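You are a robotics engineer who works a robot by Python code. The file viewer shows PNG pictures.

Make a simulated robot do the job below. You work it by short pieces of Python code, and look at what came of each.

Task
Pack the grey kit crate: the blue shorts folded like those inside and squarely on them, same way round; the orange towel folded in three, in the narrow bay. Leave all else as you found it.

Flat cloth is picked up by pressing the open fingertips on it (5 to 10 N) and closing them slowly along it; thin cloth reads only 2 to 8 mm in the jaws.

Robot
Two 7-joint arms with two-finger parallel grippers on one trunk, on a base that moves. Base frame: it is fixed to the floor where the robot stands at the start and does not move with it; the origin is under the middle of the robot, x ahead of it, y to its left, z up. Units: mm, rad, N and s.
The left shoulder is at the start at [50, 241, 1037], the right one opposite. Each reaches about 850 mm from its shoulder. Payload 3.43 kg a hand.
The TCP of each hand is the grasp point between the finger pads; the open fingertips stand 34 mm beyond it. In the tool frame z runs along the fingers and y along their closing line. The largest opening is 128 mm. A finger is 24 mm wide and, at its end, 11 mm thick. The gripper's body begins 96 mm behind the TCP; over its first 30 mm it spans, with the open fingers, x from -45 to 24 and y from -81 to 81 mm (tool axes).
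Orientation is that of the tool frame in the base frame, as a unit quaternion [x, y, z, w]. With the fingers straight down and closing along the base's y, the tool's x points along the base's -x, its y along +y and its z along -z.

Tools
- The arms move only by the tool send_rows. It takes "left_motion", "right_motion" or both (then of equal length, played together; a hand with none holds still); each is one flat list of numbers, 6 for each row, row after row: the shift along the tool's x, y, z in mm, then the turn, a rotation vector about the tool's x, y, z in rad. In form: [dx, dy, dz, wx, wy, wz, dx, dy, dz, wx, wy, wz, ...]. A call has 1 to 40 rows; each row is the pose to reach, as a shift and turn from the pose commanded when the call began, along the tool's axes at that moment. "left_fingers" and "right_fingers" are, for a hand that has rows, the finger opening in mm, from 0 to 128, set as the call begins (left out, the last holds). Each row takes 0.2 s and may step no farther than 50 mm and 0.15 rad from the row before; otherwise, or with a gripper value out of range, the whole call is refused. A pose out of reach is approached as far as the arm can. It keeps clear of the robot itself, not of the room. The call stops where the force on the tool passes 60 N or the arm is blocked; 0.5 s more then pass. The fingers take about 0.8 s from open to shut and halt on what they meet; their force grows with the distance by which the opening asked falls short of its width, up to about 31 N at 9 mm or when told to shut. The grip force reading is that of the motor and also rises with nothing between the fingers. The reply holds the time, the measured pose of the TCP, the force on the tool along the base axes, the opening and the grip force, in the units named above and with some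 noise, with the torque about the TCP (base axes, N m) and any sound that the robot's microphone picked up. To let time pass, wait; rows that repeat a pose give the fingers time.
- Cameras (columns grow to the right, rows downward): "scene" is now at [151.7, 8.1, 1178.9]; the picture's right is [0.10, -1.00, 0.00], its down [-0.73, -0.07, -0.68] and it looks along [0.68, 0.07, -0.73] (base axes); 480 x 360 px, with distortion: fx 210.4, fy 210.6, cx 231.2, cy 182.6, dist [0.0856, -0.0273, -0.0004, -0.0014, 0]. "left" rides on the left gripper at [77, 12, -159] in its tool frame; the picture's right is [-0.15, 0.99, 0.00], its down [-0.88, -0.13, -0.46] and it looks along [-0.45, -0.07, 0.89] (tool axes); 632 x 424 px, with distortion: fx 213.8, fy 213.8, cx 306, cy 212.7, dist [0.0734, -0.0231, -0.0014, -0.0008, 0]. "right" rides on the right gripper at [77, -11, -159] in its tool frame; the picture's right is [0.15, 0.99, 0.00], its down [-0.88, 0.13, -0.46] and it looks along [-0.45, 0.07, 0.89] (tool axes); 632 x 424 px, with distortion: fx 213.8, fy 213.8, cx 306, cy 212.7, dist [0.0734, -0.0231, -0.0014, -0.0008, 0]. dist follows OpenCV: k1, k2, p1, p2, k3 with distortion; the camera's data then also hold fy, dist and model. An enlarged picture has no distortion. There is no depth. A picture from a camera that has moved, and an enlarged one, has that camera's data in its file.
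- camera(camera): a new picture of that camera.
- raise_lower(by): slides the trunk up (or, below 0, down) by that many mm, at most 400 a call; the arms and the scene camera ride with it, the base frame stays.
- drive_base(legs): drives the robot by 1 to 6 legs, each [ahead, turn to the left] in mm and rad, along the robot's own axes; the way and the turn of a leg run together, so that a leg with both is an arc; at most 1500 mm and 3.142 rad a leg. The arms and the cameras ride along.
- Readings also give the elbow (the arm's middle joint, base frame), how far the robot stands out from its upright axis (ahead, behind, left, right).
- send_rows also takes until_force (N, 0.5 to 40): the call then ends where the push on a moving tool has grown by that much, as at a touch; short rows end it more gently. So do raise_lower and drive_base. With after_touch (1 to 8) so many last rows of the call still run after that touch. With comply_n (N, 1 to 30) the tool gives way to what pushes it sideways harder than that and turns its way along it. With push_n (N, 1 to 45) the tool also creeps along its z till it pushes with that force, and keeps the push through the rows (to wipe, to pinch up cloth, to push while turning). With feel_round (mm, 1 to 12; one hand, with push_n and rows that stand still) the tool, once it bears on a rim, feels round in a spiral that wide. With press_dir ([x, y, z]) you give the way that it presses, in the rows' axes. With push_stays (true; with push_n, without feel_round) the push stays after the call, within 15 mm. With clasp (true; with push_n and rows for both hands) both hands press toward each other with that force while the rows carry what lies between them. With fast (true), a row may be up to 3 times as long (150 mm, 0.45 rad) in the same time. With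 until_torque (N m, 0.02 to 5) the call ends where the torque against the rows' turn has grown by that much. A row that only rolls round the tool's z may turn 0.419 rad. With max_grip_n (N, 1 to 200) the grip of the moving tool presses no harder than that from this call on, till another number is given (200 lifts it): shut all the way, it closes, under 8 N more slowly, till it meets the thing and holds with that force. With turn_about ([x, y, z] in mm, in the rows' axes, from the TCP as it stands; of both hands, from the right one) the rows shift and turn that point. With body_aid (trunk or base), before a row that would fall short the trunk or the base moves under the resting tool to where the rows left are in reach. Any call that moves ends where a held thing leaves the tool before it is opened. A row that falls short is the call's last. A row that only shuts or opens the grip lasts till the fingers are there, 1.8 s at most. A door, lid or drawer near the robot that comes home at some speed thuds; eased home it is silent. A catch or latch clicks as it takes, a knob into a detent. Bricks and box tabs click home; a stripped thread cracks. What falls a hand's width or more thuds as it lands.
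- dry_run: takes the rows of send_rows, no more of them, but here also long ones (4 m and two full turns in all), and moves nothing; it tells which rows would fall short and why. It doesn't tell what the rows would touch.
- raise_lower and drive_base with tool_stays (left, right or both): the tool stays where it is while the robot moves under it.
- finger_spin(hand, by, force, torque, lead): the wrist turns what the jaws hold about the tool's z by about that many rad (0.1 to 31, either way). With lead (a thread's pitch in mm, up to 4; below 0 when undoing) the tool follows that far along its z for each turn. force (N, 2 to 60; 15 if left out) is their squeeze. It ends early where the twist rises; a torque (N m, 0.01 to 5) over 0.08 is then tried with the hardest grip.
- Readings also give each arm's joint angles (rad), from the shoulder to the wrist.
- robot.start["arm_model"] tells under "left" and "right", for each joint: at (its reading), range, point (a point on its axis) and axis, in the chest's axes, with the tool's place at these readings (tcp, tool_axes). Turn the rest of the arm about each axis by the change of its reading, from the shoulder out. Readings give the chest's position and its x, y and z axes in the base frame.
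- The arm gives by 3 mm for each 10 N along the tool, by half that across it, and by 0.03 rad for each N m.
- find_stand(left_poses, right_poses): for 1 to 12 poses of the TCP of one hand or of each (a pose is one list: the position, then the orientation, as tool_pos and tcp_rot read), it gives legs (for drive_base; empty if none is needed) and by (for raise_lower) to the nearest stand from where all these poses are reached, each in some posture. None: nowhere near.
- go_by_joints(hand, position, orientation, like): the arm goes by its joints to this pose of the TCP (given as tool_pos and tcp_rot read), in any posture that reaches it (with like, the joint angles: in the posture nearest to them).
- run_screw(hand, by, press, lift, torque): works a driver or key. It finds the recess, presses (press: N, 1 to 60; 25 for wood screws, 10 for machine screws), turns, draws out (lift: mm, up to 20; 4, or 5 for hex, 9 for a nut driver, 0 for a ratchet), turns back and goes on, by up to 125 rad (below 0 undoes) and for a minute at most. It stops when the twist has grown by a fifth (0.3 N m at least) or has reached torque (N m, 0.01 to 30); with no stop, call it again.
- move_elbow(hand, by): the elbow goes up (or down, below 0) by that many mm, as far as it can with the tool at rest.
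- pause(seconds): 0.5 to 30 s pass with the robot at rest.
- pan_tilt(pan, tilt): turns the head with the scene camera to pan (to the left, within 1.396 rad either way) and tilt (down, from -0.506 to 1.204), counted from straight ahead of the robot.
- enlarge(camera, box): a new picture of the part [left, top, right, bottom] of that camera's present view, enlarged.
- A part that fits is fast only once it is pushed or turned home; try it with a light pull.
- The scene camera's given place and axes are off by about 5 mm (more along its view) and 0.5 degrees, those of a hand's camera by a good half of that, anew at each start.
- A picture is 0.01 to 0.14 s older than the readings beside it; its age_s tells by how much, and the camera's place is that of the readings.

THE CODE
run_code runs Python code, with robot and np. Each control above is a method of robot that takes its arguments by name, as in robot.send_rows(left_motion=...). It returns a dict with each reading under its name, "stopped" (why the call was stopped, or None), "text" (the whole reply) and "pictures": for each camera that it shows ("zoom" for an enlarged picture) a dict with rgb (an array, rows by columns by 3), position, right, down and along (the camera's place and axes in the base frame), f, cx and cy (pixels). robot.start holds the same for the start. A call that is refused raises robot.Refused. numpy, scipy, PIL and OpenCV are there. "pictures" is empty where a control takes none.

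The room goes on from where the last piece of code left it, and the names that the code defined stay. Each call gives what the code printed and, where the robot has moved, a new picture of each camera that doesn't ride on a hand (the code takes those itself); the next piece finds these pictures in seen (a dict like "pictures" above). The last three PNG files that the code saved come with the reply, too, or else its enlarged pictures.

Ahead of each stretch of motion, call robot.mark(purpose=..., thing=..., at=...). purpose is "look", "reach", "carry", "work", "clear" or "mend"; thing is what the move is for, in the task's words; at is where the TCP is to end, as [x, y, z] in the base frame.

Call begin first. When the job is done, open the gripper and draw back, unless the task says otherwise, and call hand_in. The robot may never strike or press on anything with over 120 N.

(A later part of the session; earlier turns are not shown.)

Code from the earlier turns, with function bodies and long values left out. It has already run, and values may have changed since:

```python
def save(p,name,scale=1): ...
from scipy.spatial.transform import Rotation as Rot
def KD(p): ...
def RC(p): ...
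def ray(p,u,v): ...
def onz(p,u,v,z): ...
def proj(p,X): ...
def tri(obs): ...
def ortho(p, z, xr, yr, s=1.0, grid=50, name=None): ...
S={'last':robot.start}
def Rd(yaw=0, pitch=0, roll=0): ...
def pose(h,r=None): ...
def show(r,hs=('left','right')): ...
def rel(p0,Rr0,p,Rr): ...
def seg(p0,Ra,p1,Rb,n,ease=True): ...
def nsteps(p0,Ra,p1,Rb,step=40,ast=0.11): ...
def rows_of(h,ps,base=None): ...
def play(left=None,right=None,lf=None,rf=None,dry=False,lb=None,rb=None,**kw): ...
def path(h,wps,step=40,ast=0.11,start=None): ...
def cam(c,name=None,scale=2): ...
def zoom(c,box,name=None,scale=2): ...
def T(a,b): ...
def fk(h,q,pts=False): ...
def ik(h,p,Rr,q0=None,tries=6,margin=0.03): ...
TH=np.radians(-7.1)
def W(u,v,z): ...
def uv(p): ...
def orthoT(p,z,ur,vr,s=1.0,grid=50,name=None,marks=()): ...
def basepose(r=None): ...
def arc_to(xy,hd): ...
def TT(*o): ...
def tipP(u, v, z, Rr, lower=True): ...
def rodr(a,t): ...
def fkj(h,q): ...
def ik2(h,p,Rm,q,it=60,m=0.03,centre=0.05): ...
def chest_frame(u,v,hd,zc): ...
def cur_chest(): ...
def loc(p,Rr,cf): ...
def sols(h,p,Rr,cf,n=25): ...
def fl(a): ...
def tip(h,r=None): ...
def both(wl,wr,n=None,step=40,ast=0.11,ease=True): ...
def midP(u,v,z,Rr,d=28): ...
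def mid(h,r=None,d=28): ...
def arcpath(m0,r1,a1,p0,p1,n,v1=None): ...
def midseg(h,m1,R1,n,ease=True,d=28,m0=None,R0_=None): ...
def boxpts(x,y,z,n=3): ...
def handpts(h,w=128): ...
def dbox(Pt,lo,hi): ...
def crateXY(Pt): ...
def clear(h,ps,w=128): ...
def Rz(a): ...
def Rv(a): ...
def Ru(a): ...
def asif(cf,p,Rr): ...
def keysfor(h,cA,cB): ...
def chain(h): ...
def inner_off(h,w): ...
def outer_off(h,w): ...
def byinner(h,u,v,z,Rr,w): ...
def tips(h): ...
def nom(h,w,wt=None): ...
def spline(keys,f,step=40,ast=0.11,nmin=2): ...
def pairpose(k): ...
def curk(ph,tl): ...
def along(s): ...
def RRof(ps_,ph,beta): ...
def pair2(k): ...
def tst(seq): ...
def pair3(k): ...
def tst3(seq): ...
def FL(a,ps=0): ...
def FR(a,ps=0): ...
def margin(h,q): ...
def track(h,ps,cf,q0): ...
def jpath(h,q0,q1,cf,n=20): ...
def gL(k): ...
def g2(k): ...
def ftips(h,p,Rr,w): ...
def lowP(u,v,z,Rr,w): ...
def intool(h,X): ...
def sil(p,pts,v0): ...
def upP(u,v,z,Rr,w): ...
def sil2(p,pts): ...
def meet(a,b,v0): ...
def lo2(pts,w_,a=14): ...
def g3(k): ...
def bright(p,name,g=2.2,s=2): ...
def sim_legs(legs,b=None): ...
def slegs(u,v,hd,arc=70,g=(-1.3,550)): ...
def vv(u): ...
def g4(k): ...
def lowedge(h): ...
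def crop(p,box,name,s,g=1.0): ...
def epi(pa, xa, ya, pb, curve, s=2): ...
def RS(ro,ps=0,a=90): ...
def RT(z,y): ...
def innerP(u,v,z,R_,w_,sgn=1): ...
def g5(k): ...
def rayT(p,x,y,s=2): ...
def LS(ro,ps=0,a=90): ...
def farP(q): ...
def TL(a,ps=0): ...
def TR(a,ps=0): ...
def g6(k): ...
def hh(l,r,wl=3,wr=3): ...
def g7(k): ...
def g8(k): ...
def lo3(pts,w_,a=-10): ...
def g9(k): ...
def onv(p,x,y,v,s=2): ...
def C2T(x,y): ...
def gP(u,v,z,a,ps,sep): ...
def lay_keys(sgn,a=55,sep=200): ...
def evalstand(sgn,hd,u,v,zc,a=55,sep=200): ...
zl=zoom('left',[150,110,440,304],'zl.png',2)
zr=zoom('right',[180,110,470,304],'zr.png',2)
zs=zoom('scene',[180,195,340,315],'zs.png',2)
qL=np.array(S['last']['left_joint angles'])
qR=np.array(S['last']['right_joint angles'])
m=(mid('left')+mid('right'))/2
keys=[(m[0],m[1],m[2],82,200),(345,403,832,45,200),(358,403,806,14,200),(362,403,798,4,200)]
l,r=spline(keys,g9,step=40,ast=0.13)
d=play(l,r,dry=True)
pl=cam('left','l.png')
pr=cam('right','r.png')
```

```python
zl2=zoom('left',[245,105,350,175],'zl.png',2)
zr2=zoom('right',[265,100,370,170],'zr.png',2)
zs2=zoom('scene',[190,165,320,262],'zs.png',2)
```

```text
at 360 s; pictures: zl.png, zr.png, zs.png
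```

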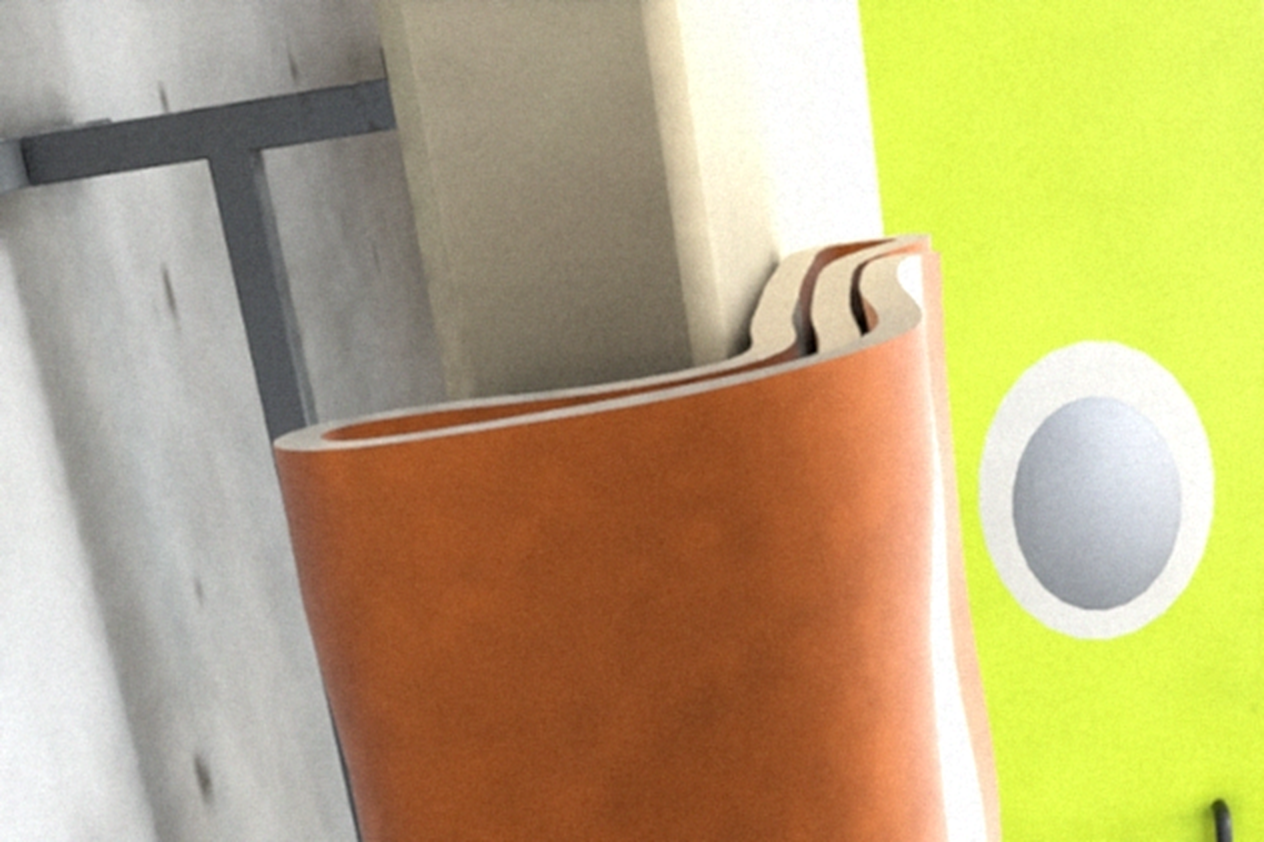

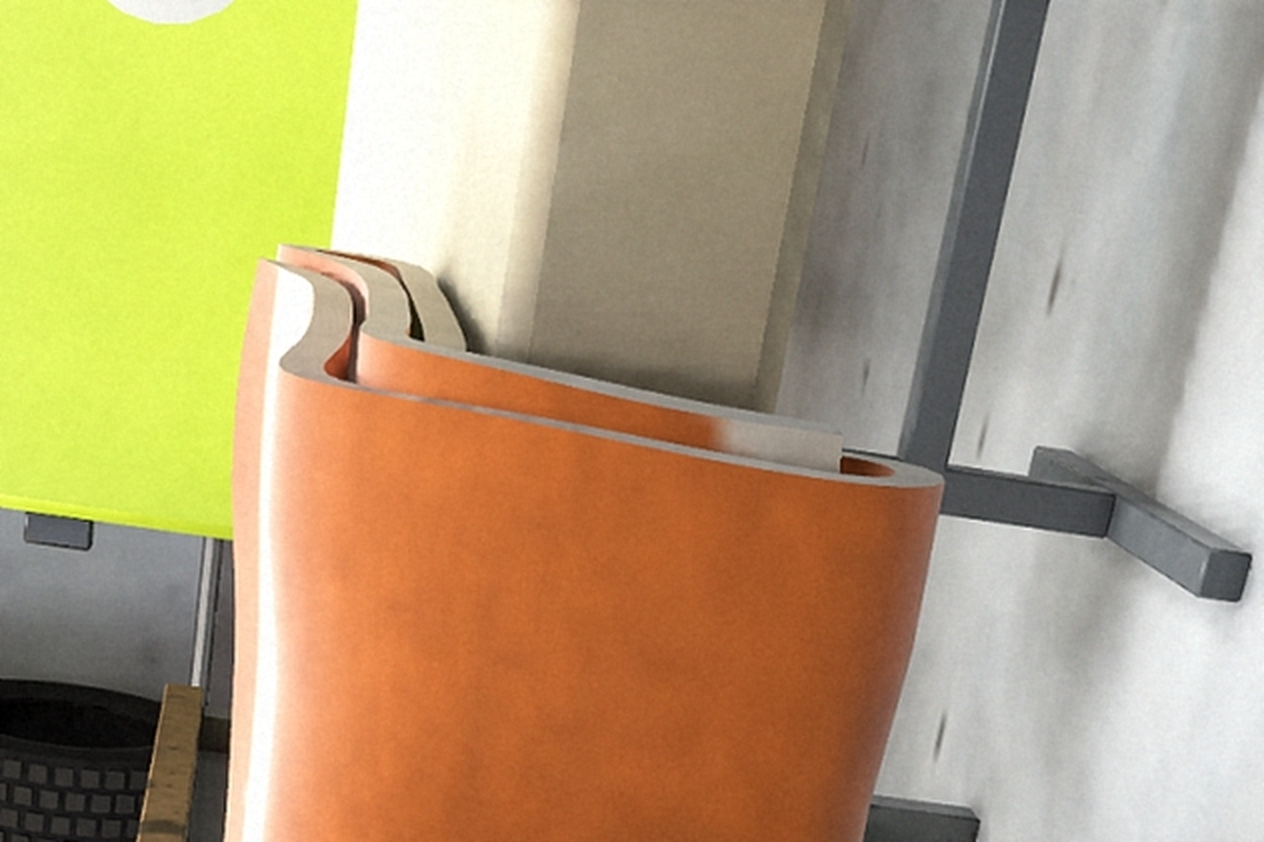

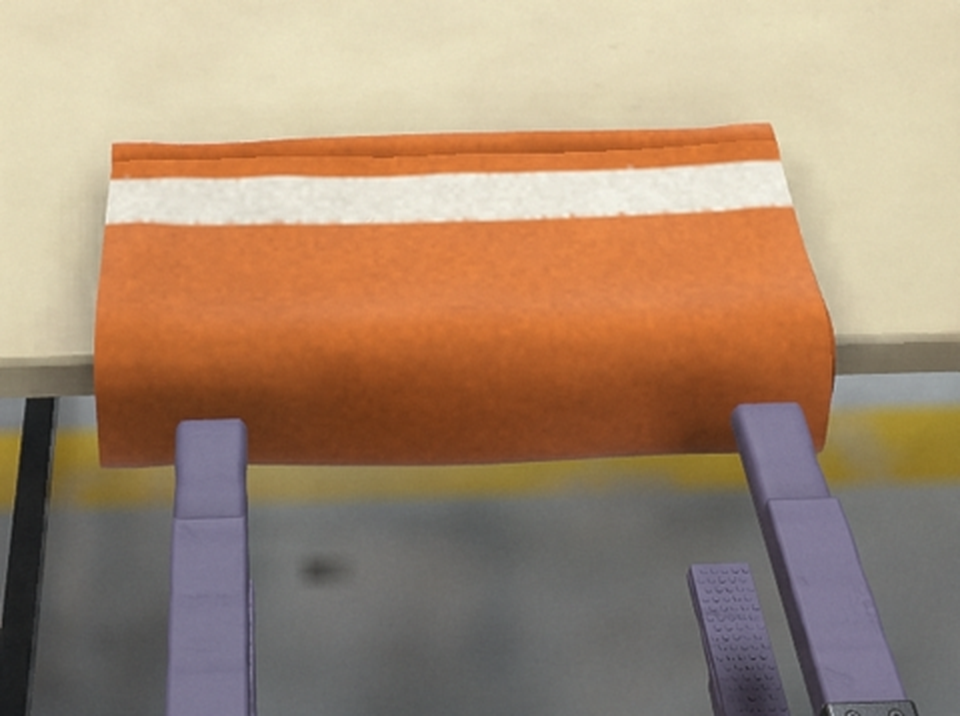

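```python
def onu(p,x,y,u,s=2):
    o,d=rayT(p,x,y,s); return o+d*(u-o[0])/d[0]
print('low L',TT((zl2,275,443,2),(zs2,101,466,2)))
print('low R',TT((zr2,943,482,2),(zs2,822,450,2)))
print('hemA R',onu(zr2,841,436,405), onu(zr2,943,482,410))
for u in (432,437):
    print(u,'L top/bot',onu(zl2,690,330,u),onu(zl2,720,330,u),onu(zl2,465,380,u),onu(zl2,445,380,u))
    print(u,'R top/bot',onu(zr2,530,340,u),onu(zr2,497,340,u),onu(zr2,757,395,u),onu(zr2,777,395,u))
print('apexA L',TT((zl2,935,240,2),(zs2,113,145,2)),'R',TT((zr2,280,247,2),(zs2,771,125,2)))
# lowest edge at the fingers' places
print(onu(pl,556,372,412),onu(pr,670,355,412))
# table edge from earlier (top) views and present (front) views: line intersection in u-z plane
def uzline(p,x,y):
    o,d=rayT(p,x,y,2); return o[[0,2]],d[[0,2]]
def isect(a,b):
    t=np.linalg.solve(np.c_[a[1],-b[1]],b[0]-a[0]); return a[0]+t[0]*a[1]
print('edge L',isect(uzline(zl,462,160),uzline(zl2,690,330)),'R',isect(uzline(zr,765,145),uzline(zr2,530,340)))
```

```text
low L (array([406.5, 552.6, 761.8]), [4.0, 4.0])
low R (array([405.5, 254. , 763.4]), [1.1, 1.1])
hemA R [405.   252.38 772.46] [410.   255.46 761.67]
432 L top/bot [432.   550.12 795.18] [432.   549.74 797.96] [432.   548.54 773.33] [432.   548.79 771.43]
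432 R top/bot [432.   251.21 797.02] [432.   251.63 800.03] [432.   252.99 775.19] [432.   252.73 773.32]
437 L top/bot [437.   549.55 794.69] [437.   549.17 797.53] [437.   547.94 772.41] [437.   548.2  770.48]
437 R top/bot [437.   251.69 796.52] [437.   252.13 799.6 ] [437.   253.51 774.27] [437.   253.25 772.36]
apexA L (array([538. , 549.3, 819. ]), [4.6, 4.6]) R (array([542.1, 255. , 820.2]), [0.5, 0.5])
[412.   498.46 759.9 ] [412.   296.2  761.39]
edge L [436.84 794.7 ] R [438.54 796.37]
at 360 s; pictures: none, as the robot has not moved
```

```python
def lowpair(u,z,w,a=4,vc=403,sep=200):
    return lowP(u,vc+sep/2,z,FL(a),w),lowP(u,vc-sep/2,z,FR(a),w)
robot.mark(purpose='reach',thing='orange towel',at=[float(x) for x in lowpair(420,798,9)[1][0]])
l,r=both(*lowpair(436,750,92),n=4)
clear('left',l,92); clear('right',r,92)
play(l,r)
for h in ('left','right'): print(h,ftips(h,*pose(h),92))
zl=zoom('left',[235,120,385,220],'zl.png',2)
zr=zoom('right',[240,115,390,215],'zr.png',2)
```

```text
left clear (table,crate) {'cam': (182, 739), 'body': (128, 627), 'wrist': (197, 652), 'fing': (18, 637)}
right clear (table,crate) {'cam': (182, 416), 'body': (128, 458), 'wrist': (197, 473), 'fing': (18, 438)}
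t 361.4 stopped None
  left [465.5, 449.3, 798.2] [0.55, 0.482, 0.453, 0.51] F [0.1, 0.9, 3.9] w 92.4 g 0.1 elb [271.0, 728.0, 979.0]
  right [438.4, 249.8, 798.5] [-0.485, 0.55, -0.511, 0.449] F [-3.2, -3.9, 1.5] w 91.8 g 0.0 elb [147.0, 62.0, 1016.0]
   ["left joints allow a turn about the tool's z of: [3.84, -2.793]", "right joints allow a turn about the tool's z of: [2.618, -3.84]"]
left (array([437.1, 503.7, 749.9]), array([443.5, 503. , 841.7]))
right (array([434.6, 301.9, 750.1]), array([441.5, 302. , 841.8]))
at 361 s; pictures: scene, zl.png, zr.png
```

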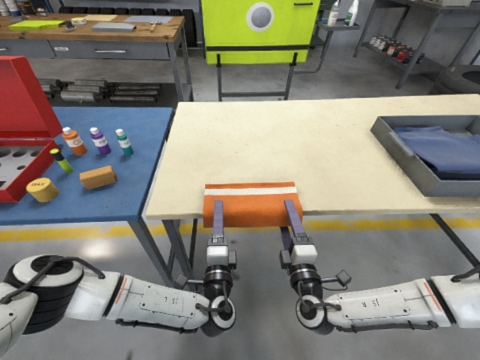

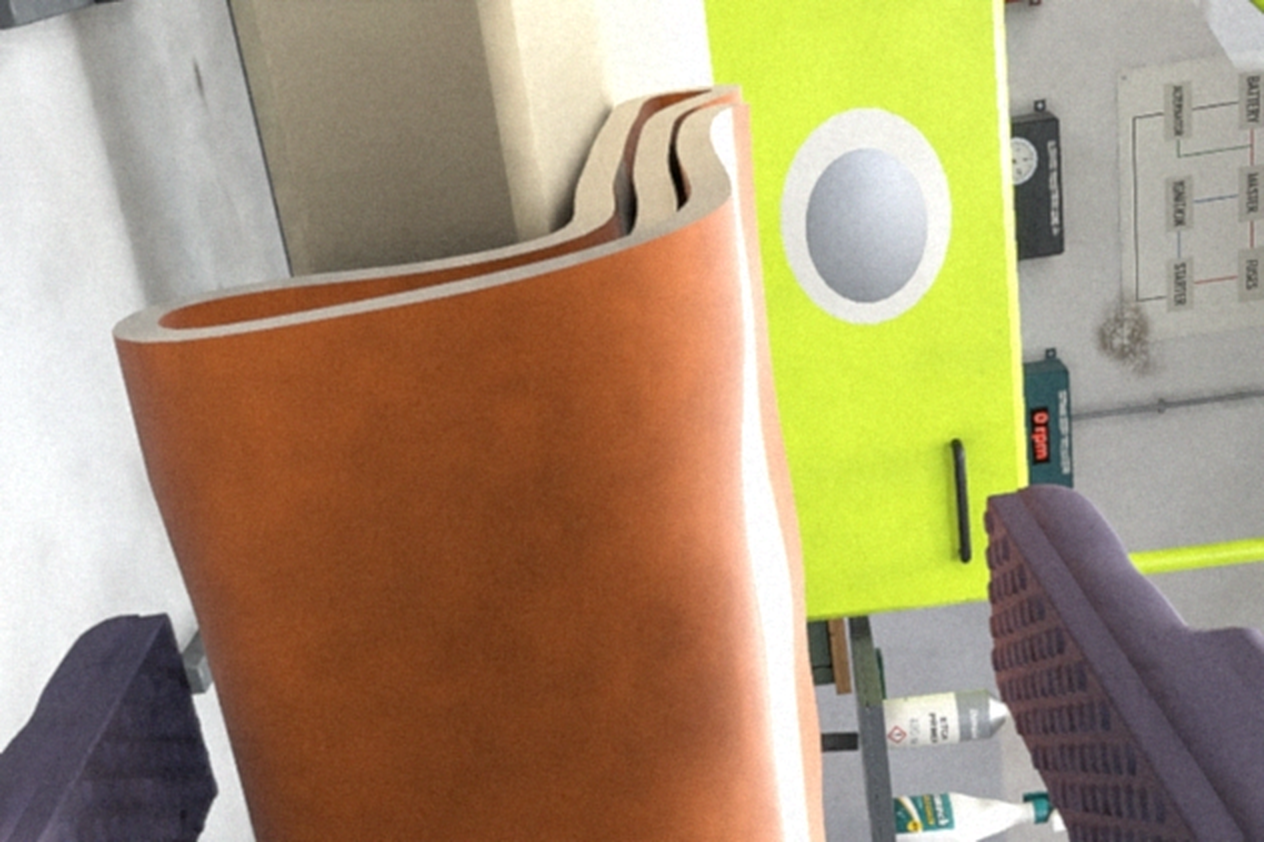

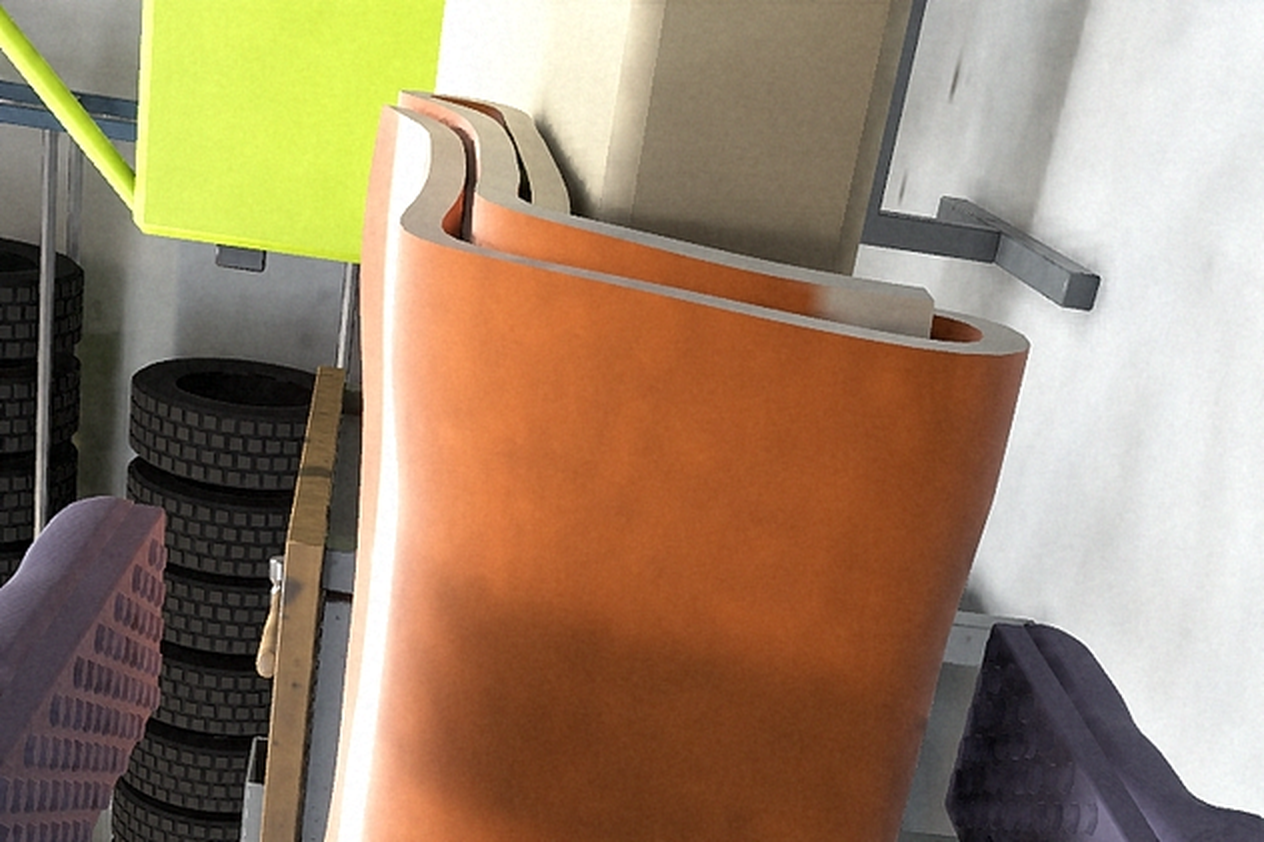

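```python
robot.mark(purpose='reach',thing='orange towel',at=[float(x) for x in lowpair(420,798,9)[1][0]])
l,r=both(*lowpair(432,764,66),n=2); play(l,r,66,66)
l,r=both(*lowpair(423,782,44),n=2); play(l,r,44,44)
for h in ('left','right'): print(h,ftips(h,*pose(h),44))
zl=zoom('left',[235,120,385,220],'zl.png',2)
zr=zoom('right',[240,115,390,215],'zr.png',2)
zs=zoom('scene',[190,165,320,262],'zs.png',2)
```

```text
t 362.6 stopped None
  left [458.9, 450.0, 798.9] [0.549, 0.484, 0.45, 0.512] F [-0.7, 0.2, 3.1] w 66.4 g 0.1 elb [270.0, 729.0, 977.0]
  right [434.9, 251.7, 798.9] [-0.483, 0.547, -0.513, 0.451] F [-1.5, -3.9, -0.2] w 65.7 g 0.2 elb [146.0, 63.0, 1014.0]
   ["left joints allow a turn about the tool's z of: [3.84, -2.793]", "right joints allow a turn about the tool's z of: [2.443, -3.84]"]
t 363.7 stopped None
  left [450.0, 450.3, 806.5] [0.549, 0.484, 0.45, 0.512] F [-1.1, 1.6, 1.0] w 44.3 g 0.2 elb [270.0, 732.0, 978.0]
  right [425.1, 251.5, 806.1] [-0.486, 0.545, -0.511, 0.454] F [-2.1, -2.6, 0.9] w 43.9 g 0.3 elb [142.0, 56.0, 1017.0]
   ["left joints allow a turn about the tool's z of: [3.84, -2.793]", "right joints allow a turn about the tool's z of: [2.618, -3.84]"]
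left (array([423.2, 502.3, 782.1]), array([426.4, 502.4, 826. ]))
right (array([423.2, 302.3, 781.9]), array([426.1, 302.4, 825.8]))
at 364 s; pictures: scene, zl.png, zr.png, zs.png
```

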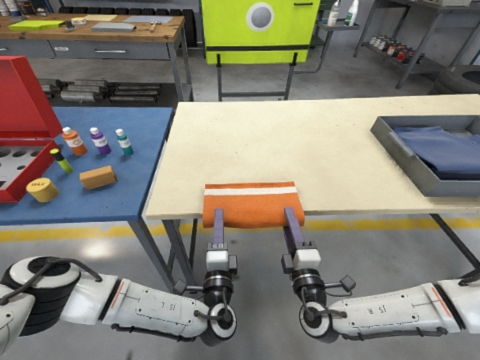

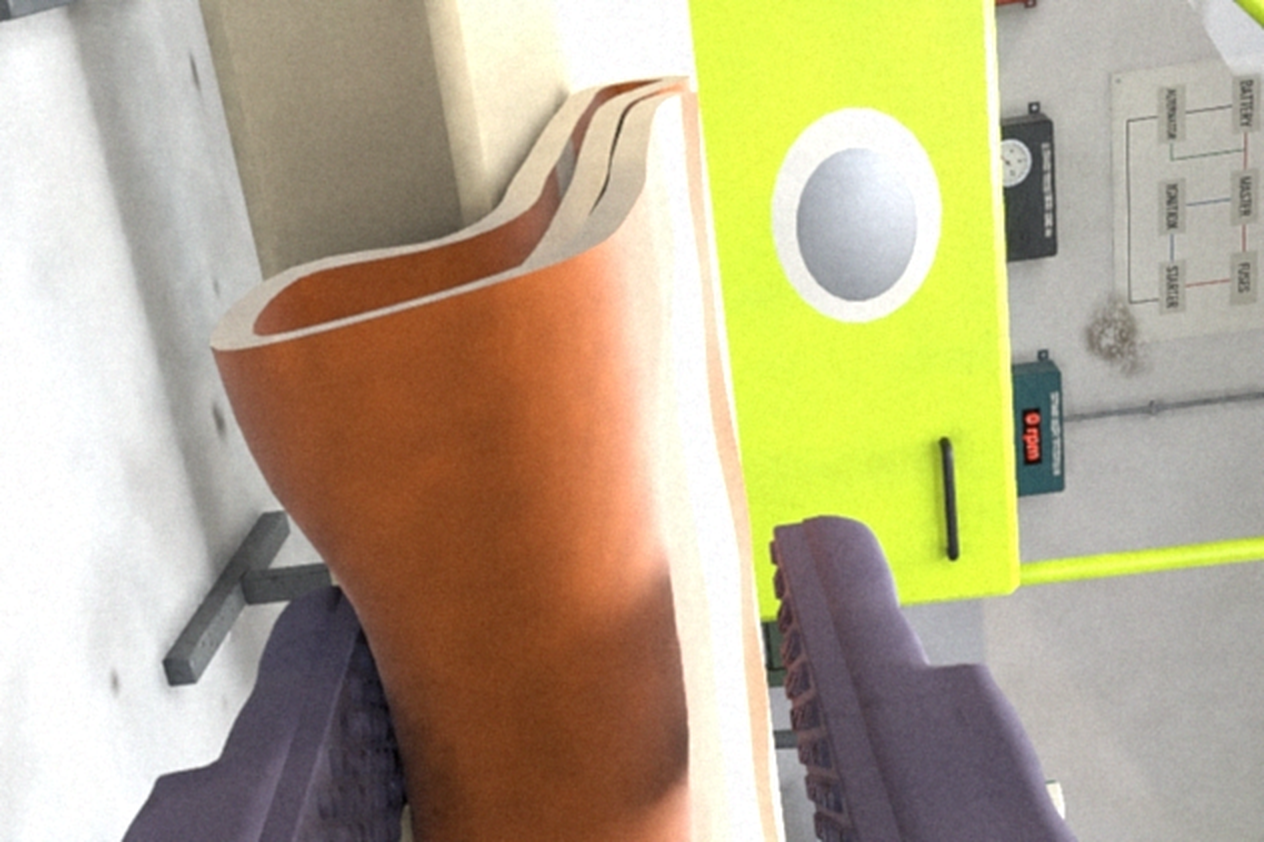

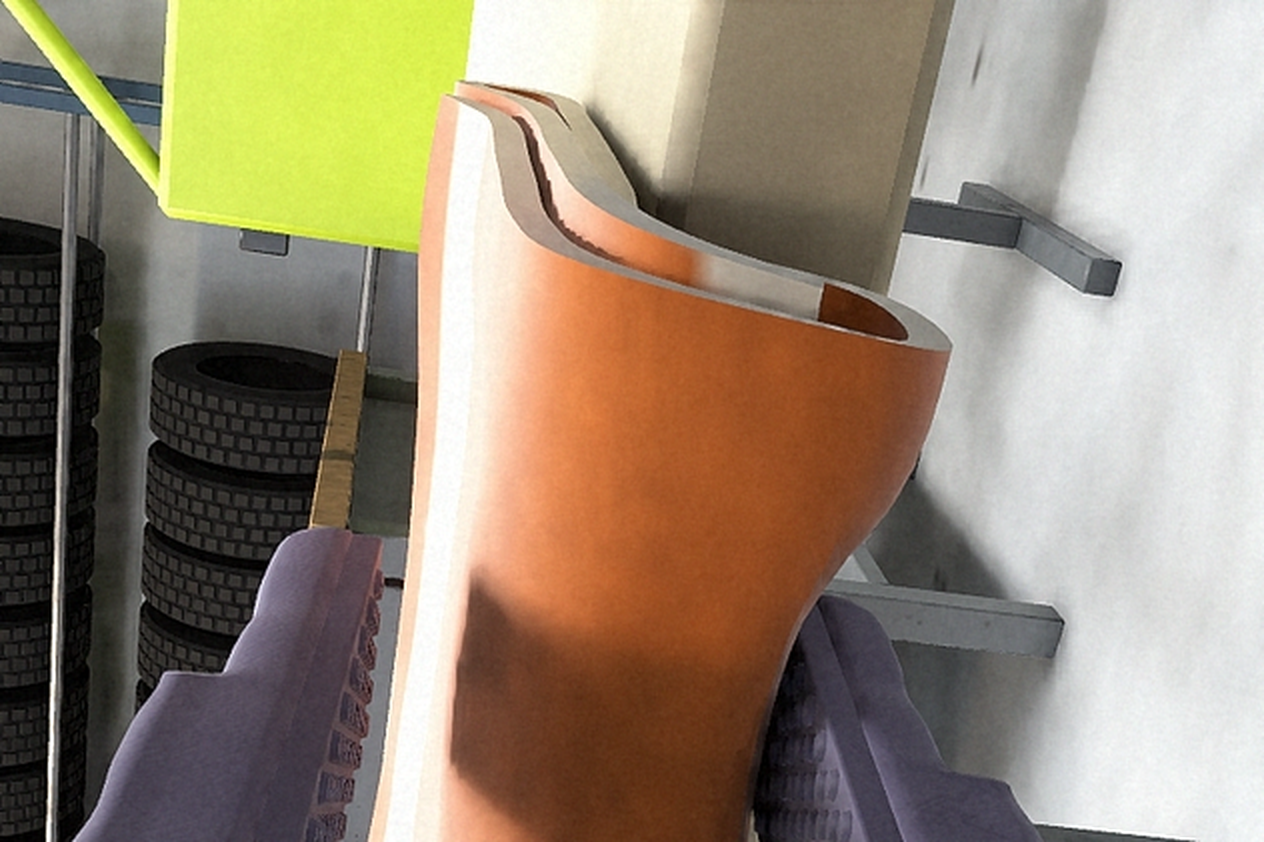

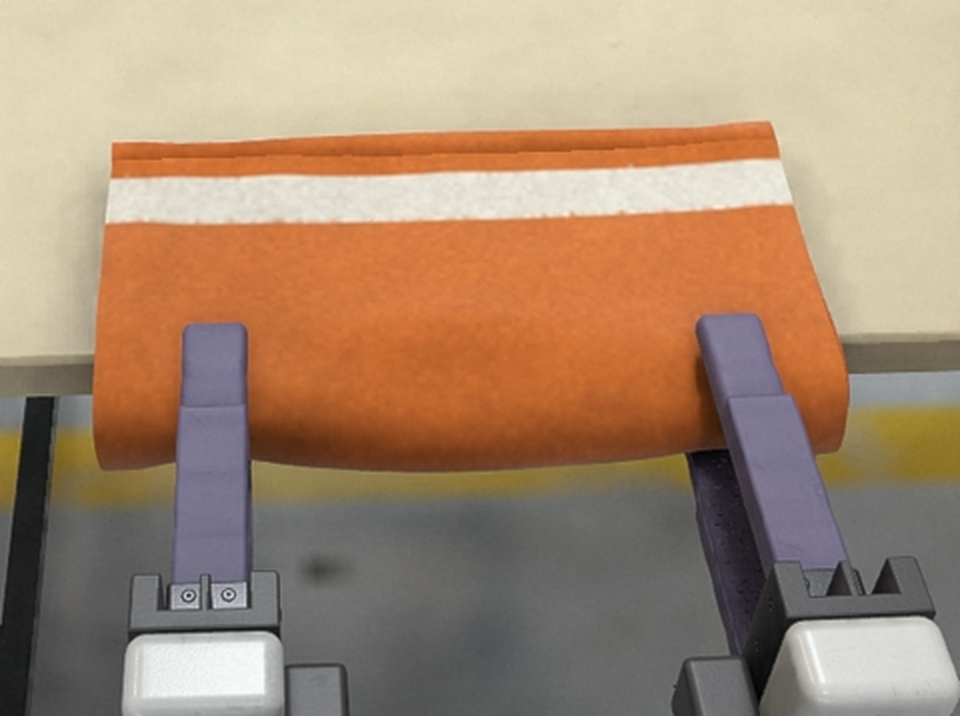

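```python
l,r=both(*lowpair(421,798.5,9),n=2); l+= [l[-1]]*2; r+=[r[-1]]*2
play(l,r,0,0)
zl=zoom('left',[235,120,385,220],'zl.png',2)
zr=zoom('right',[240,115,390,215],'zr.png',2)
zs=zoom('scene',[190,165,320,262],'zs.png',2)
print(mid('left'),mid('right'))
```

```text
t 365.4 stopped None
  left [446.2, 451.3, 805.8] [0.547, 0.485, 0.454, 0.51] F [-0.5, 1.4, 1.9] w 15.1 g 31.5 elb [268.0, 731.0, 976.0]
  right [421.8, 253.5, 805.4] [-0.484, 0.551, -0.509, 0.451] F [-2.0, -3.1, 1.5] w 14.9 g 31.3 elb [141.0, 56.0, 1015.0]
   ["left joints allow a turn about the tool's z of: [3.84, -2.793]", "right joints allow a turn about the tool's z of: [2.618, -3.84]"]
[414.9 503.2 803.9] [415.2 303.7 803.3]
at 365 s; pictures: scene, zl.png, zr.png, zs.png
```

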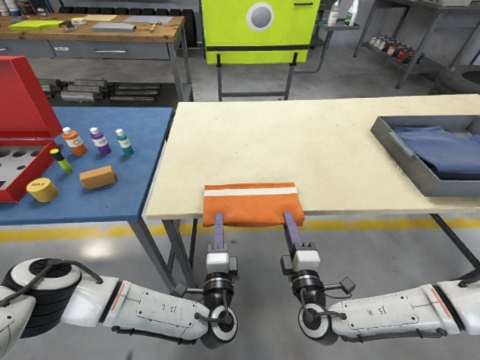

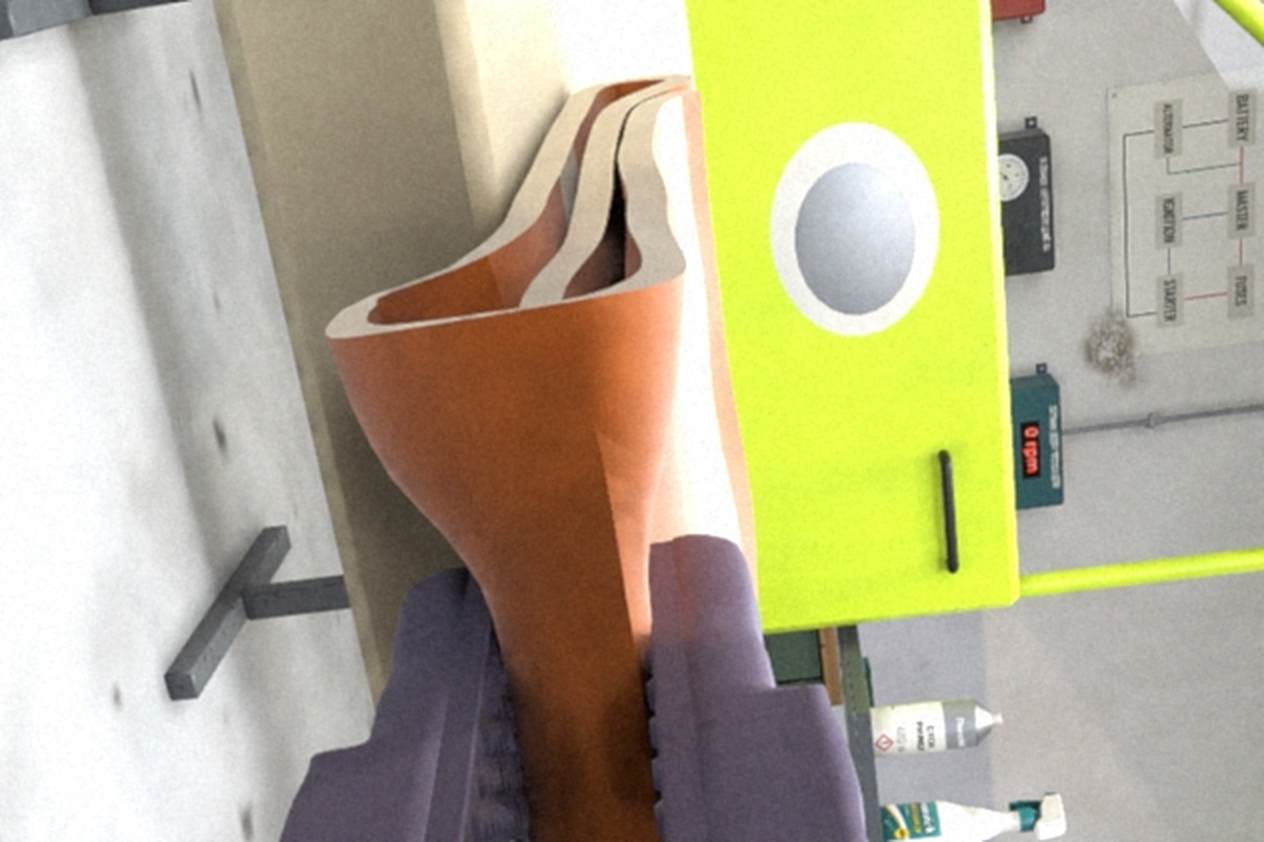

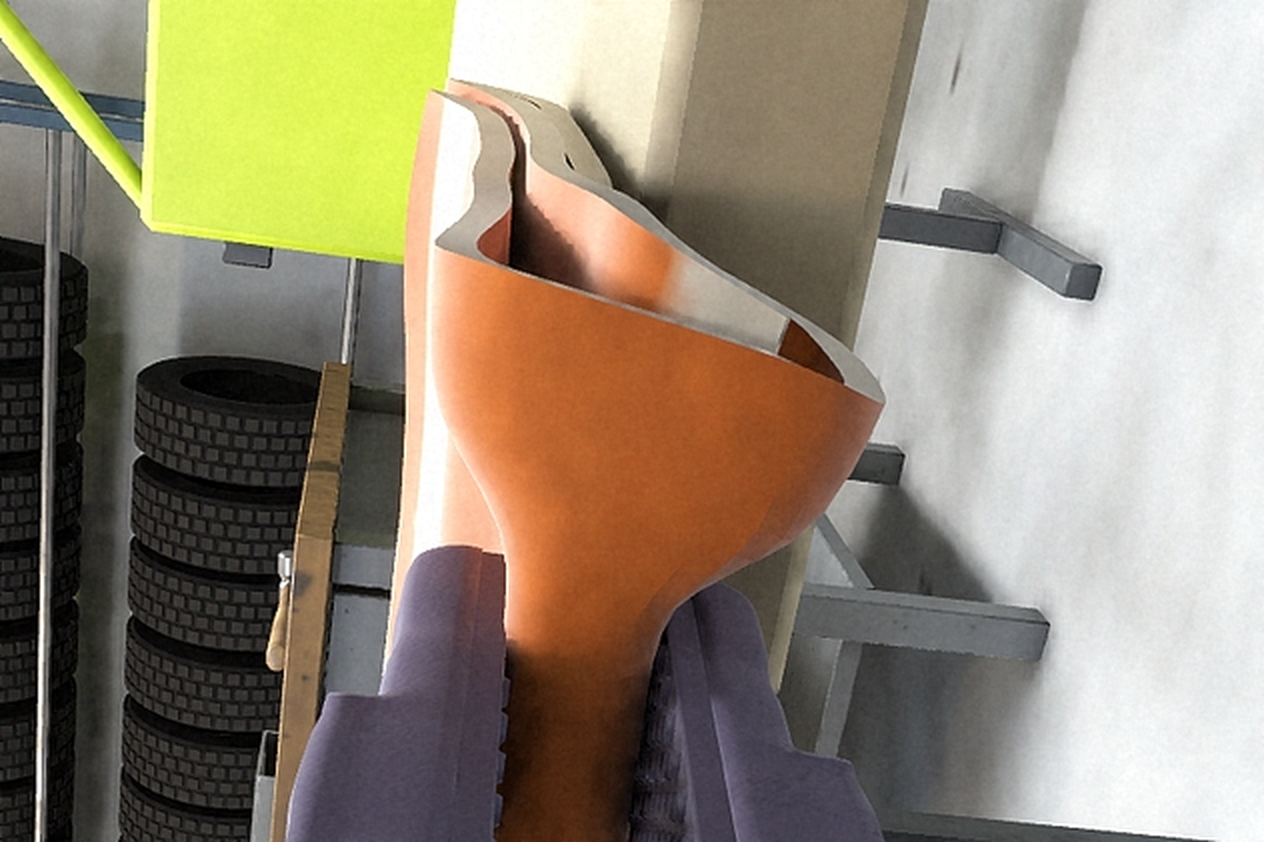

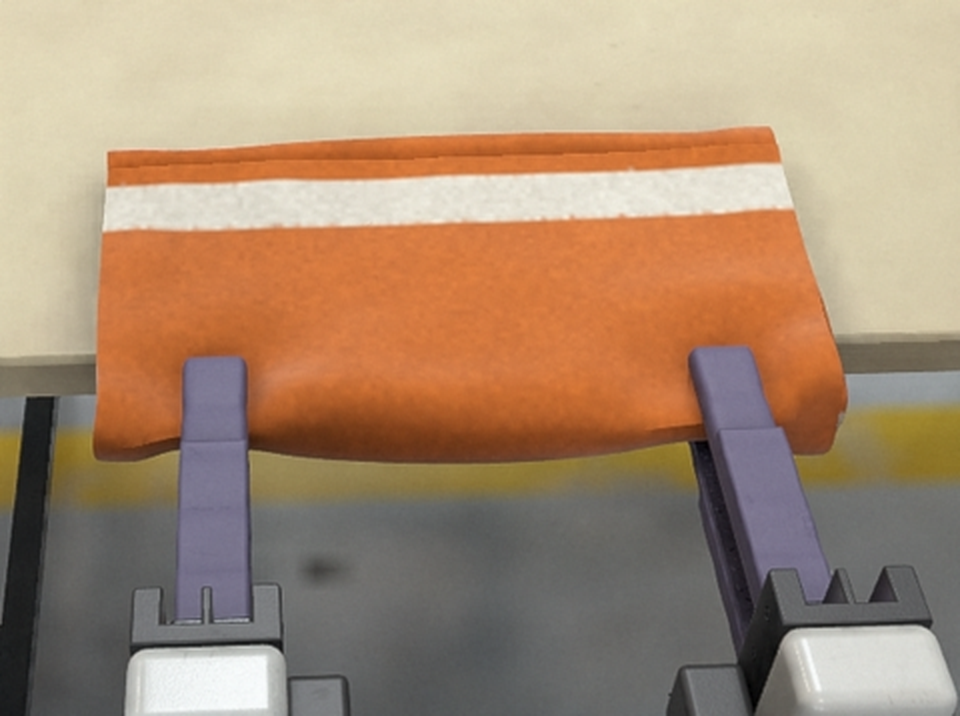

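```python
print(robot.start.get('stands out'), robot.start['chest position'], S['last']['stands out'])
ps=cam('scene')
for n,x,y in [('R foot',912,573),('L foot',387,585)]:
    print(n,uv(onz(ps,x/2,y/2,0)))
zs=zoom('scene',[320,90,480,300],'zs.png',2)
qL=np.array(S['last']['left_joint angles']); qR=np.array(S['last']['right_joint angles'])
b=uv(np.r_[basepose()[:2],0]); print(b,np.degrees(basepose()[2]-TH))
kl=[(415,403.4,803.6,4,199.5),(424,403.4,845,18,199.5),(445,403.4,895,36,199.5),(455,403.4,950,50,199.5),(425,415,1010,57,199.5),(385,440,1045,60,199.5)]
l,r=spline(kl,g9,step=36,ast=0.1)
d=play(l,r,dry=True); print(len(l)); clear('left',l,15); clear('right',r,15)
e,m_,oL=track('left',l,cur_chest(),qL); print(e,m_,oL[-1][0].round(2))
e,m_,oR=track('right',r,cur_chest(),qR); print(e,m_,oR[-1][0].round(2))
```

```text
[420.0, 280.0, 560.0, 320.0] [0.0, 0.0, 1036.6] [530.0, 280.0, 350.0, 480.0]
R foot [ 475.  -821.3    0. ]
L foot [464.2 686.    0. ]
[-106.1  485.5    0. ] -1.4370711474492661
every row is in reach
14
left clear (table,crate) {'cam': (200, 738), 'body': (147, 627), 'wrist': (216, 649), 'fing': (16, 637)}
right clear (table,crate) {'cam': (199, 413), 'body': (146, 457), 'wrist': (215, 469), 'fing': (15, 438)}
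0.026088410745791567 0.12880528293631976 [ 1.6   0.44 -1.32  2.    1.17 -1.79 -0.09]
0.013873934877639086 0.36840056207790406 [ 1.68  0.69 -1.39  2.09  1.25 -1.63 -0.24]
at 365 s; pictures: scene, zs.png
```

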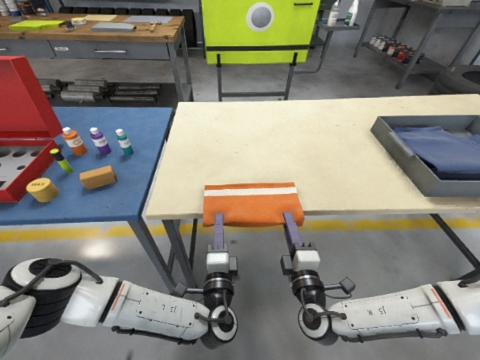

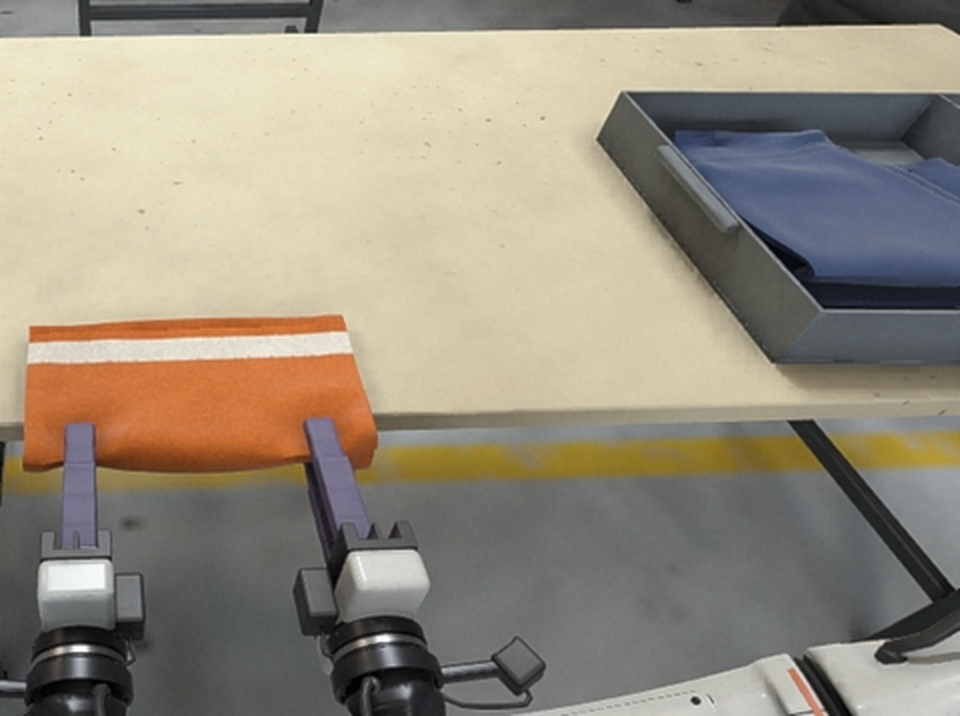

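```python
kl=[(415,403.4,803.6,4,199.5),(424,403.4,845,18,199.5),(445,403.4,895,36,199.5),(455,403.4,950,50,199.5),(440,410,1005,56,199.5),(415,425,1040,58,199.5)]
l,r=spline(kl,g9,step=30,ast=0.09)
d=play(l,r,dry=True); assert 'every row' in d['text']
robot.mark(purpose='carry',thing='orange towel',at=[float(x) for x in W(560,-600,845)])
play(l,r)
pl=cam('left','l.png'); pr=cam('right','r.png'); ps=cam('scene','s.png')
```

```text
every row is in reach
t 368.9 stopped None
  left [462.4, 472.1, 1062.8] [0.721, 0.635, 0.181, 0.207] F [1.9, 1.8, -1.2] w 15.1 g 31.2 elb [347.0, 778.0, 1184.0]
  right [436.8, 272.9, 1063.6] [-0.634, 0.722, -0.207, 0.184] F [-1.7, -1.2, 0.0] w 11.1 g 30.6 elb [173.0, 23.0, 1248.0]
   ["left joints allow a turn about the tool's z of: [2.967, -3.316]", "right joints allow a turn about the tool's z of: [3.491, -2.793]"]
at 371 s; pictures: scene, l.png, r.png, s.png
```

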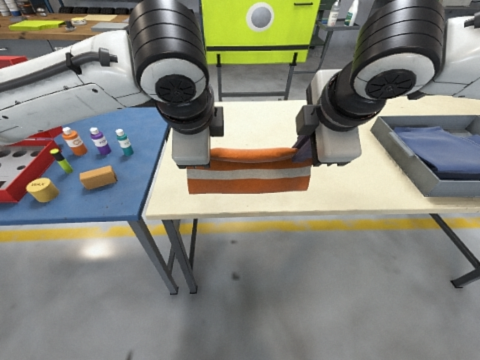

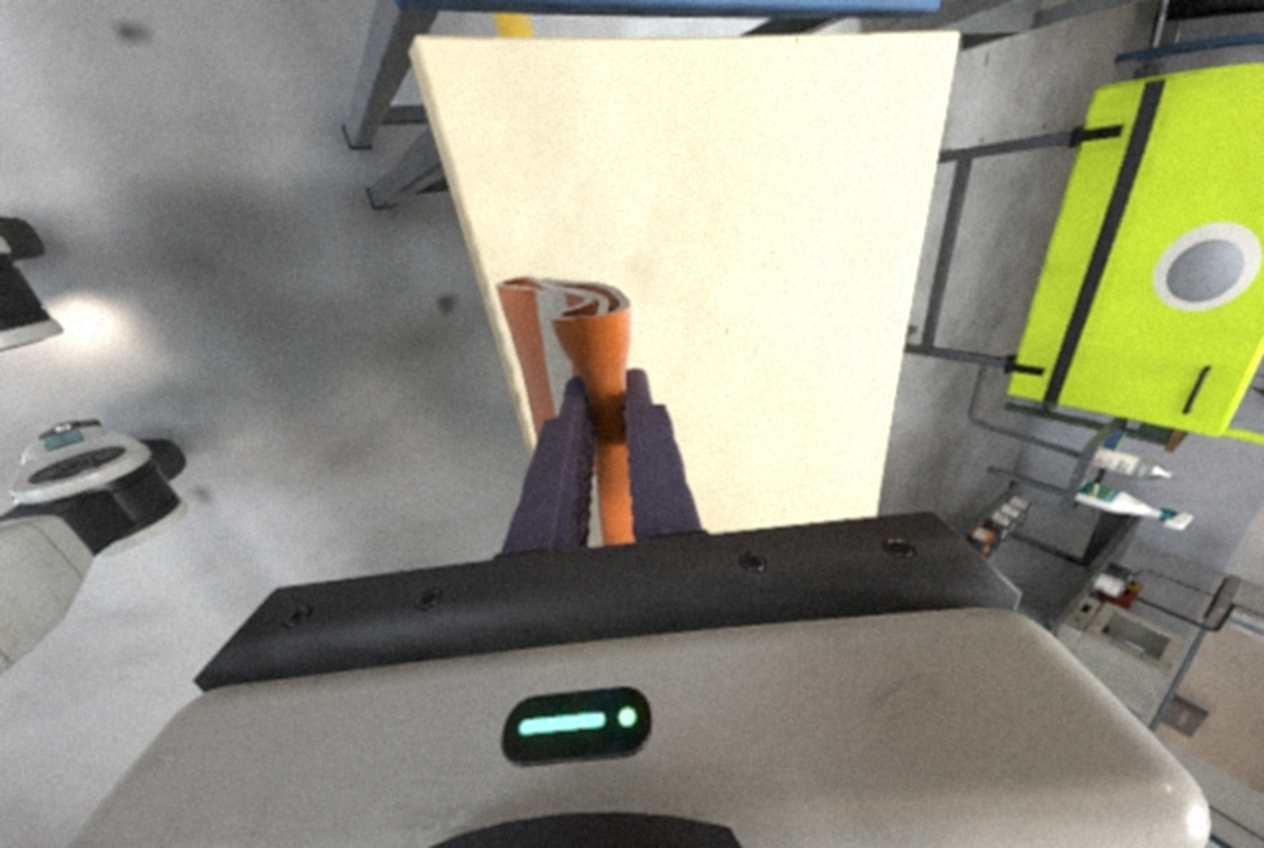

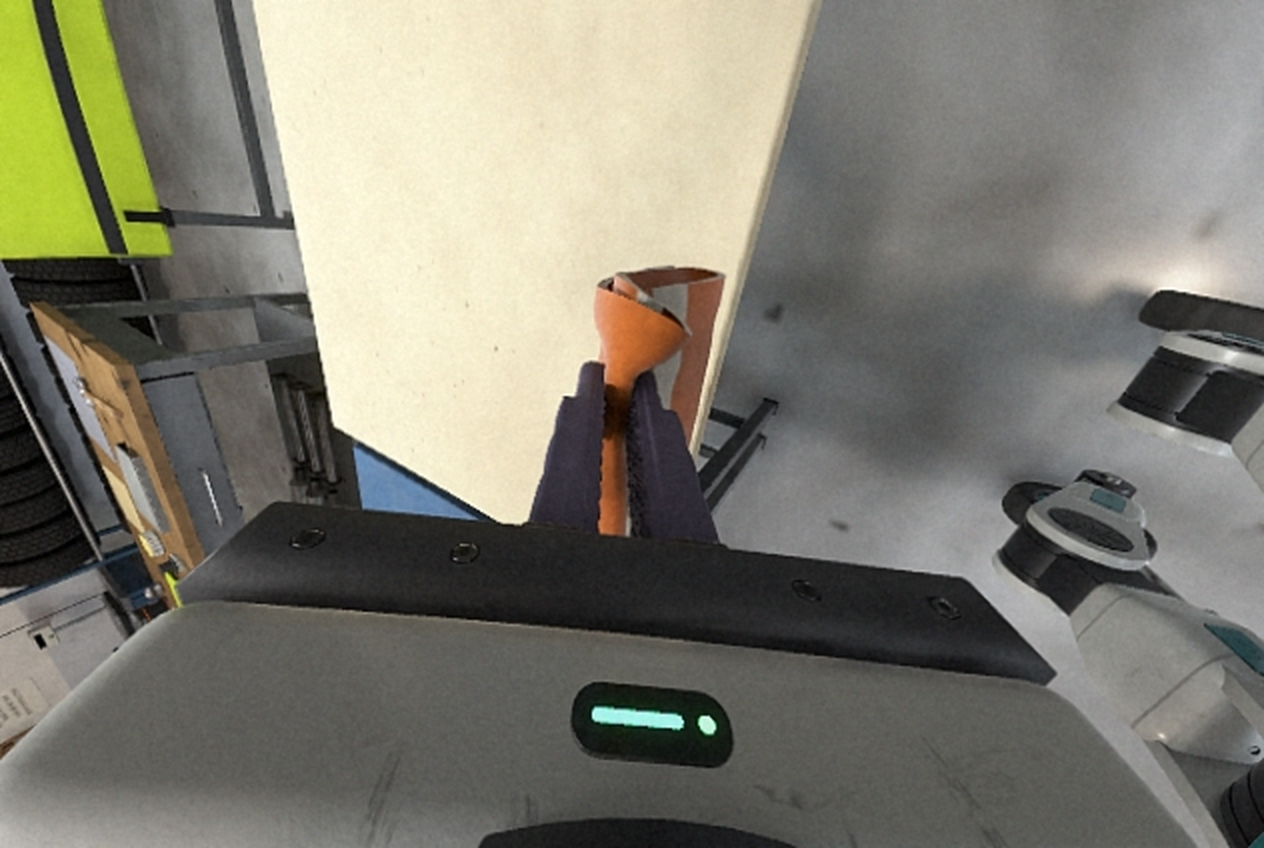

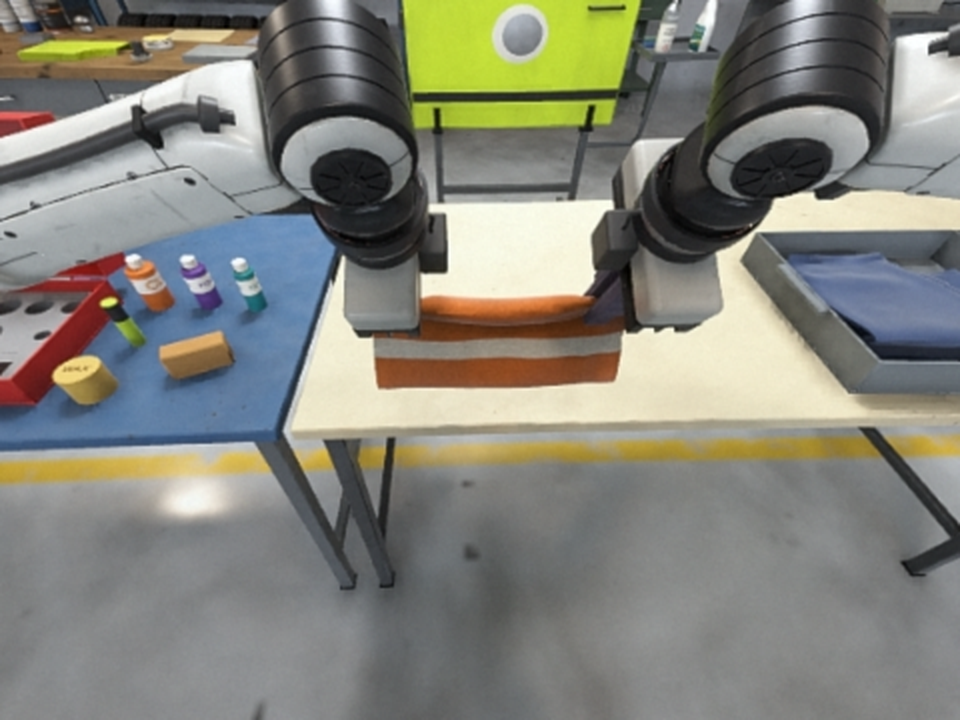

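```python
zl=zoom('left',[235,125,340,195],'zl.png',2)
zr=zoom('right',[275,120,380,190],'zr.png',2)
zs=zoom('scene',[175,115,325,227],'zs.png',2)
qL=np.array(S['last']['left_joint angles']); qR=np.array(S['last']['right_joint angles'])
print(mid('left'),mid('right'),qL,qR)
def as_if(poses,u,v,hd):
    # poses at the future stand, carried to the present one
    b=basepose(); T=W(u,v,0); dR=Rot.from_euler('z',b[2]-(TH+np.radians(hd)))
    return [(dR.apply(p-T)+np.r_[b[:2],0],dR*R_) for p,R_ in poses]
bu=uv(np.r_[basepose()[:2],0]); bh=np.degrees(basepose()[2]-TH)
m=(mid('left')+mid('right'))/2; off=Rz(-bh).apply(m-bu)
for (u,v,hd) in [(180,-400,-22),(170,-420,-20),(180,-360,-28),(160,-400,-22),(180,-440,-15)]:
    c0=np.array([u,v,0])+Rz(hd).apply(off)
    keys=[(c0[0],c0[1],m[2],58,hd-bh,199.5)]+[(*C2T(187.5,y),z,a,-91.6,199.5) for y,z,a in [(-555,1030,58),(-555,940,58),(-535,915,58),(-495,860,57),(-460,820,55)]]
    L,R_=spline(keys,lambda k:gP(*k),step=60,ast=0.2)
    eL,mL,oL=track('left',L,chest_frame(u,v,hd,1187),qL); eR,mR,oR=track('right',R_,chest_frame(u,v,hd,1187),qR)
    print((u,v,hd),c0.round(),len(L),round(eL,1),round(mL,2),round(eR,1),round(mR,2))
    play(as_if(L,u,v,hd),as_if(R_,u,v,hd),dry=True)
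```

```text
[ 415.3  525.5 1039. ] [ 414.6  324.8 1039.9] [ 1.54  0.38 -1.29  1.9   1.06 -1.78 -0.16] [ 1.82  0.73 -1.6   2.04  1.26 -1.45 -0.27]
(180, -400, -22) [ 647. -640. 1039.] 13 0.0 0.39 0.0 0.24
every row is in reach
(170, -420, -20) [ 645. -643. 1039.] 13 0.0 0.39 0.0 0.21
every row is in reach
(180, -360, -28) [ 619. -647. 1039.] 12 0.0 0.4 0.0 0.23
every row is in reach
(160, -400, -22) [ 627. -640. 1039.] 13 0.1 0.34 0.0 0.22
every row is in reach
(180, -440, -15) [ 672. -621. 1039.] 13 0.0 0.33 0.0 0.24
every row is in reach
at 372 s; pictures: scene, zl.png, zr.png, zs.png
```

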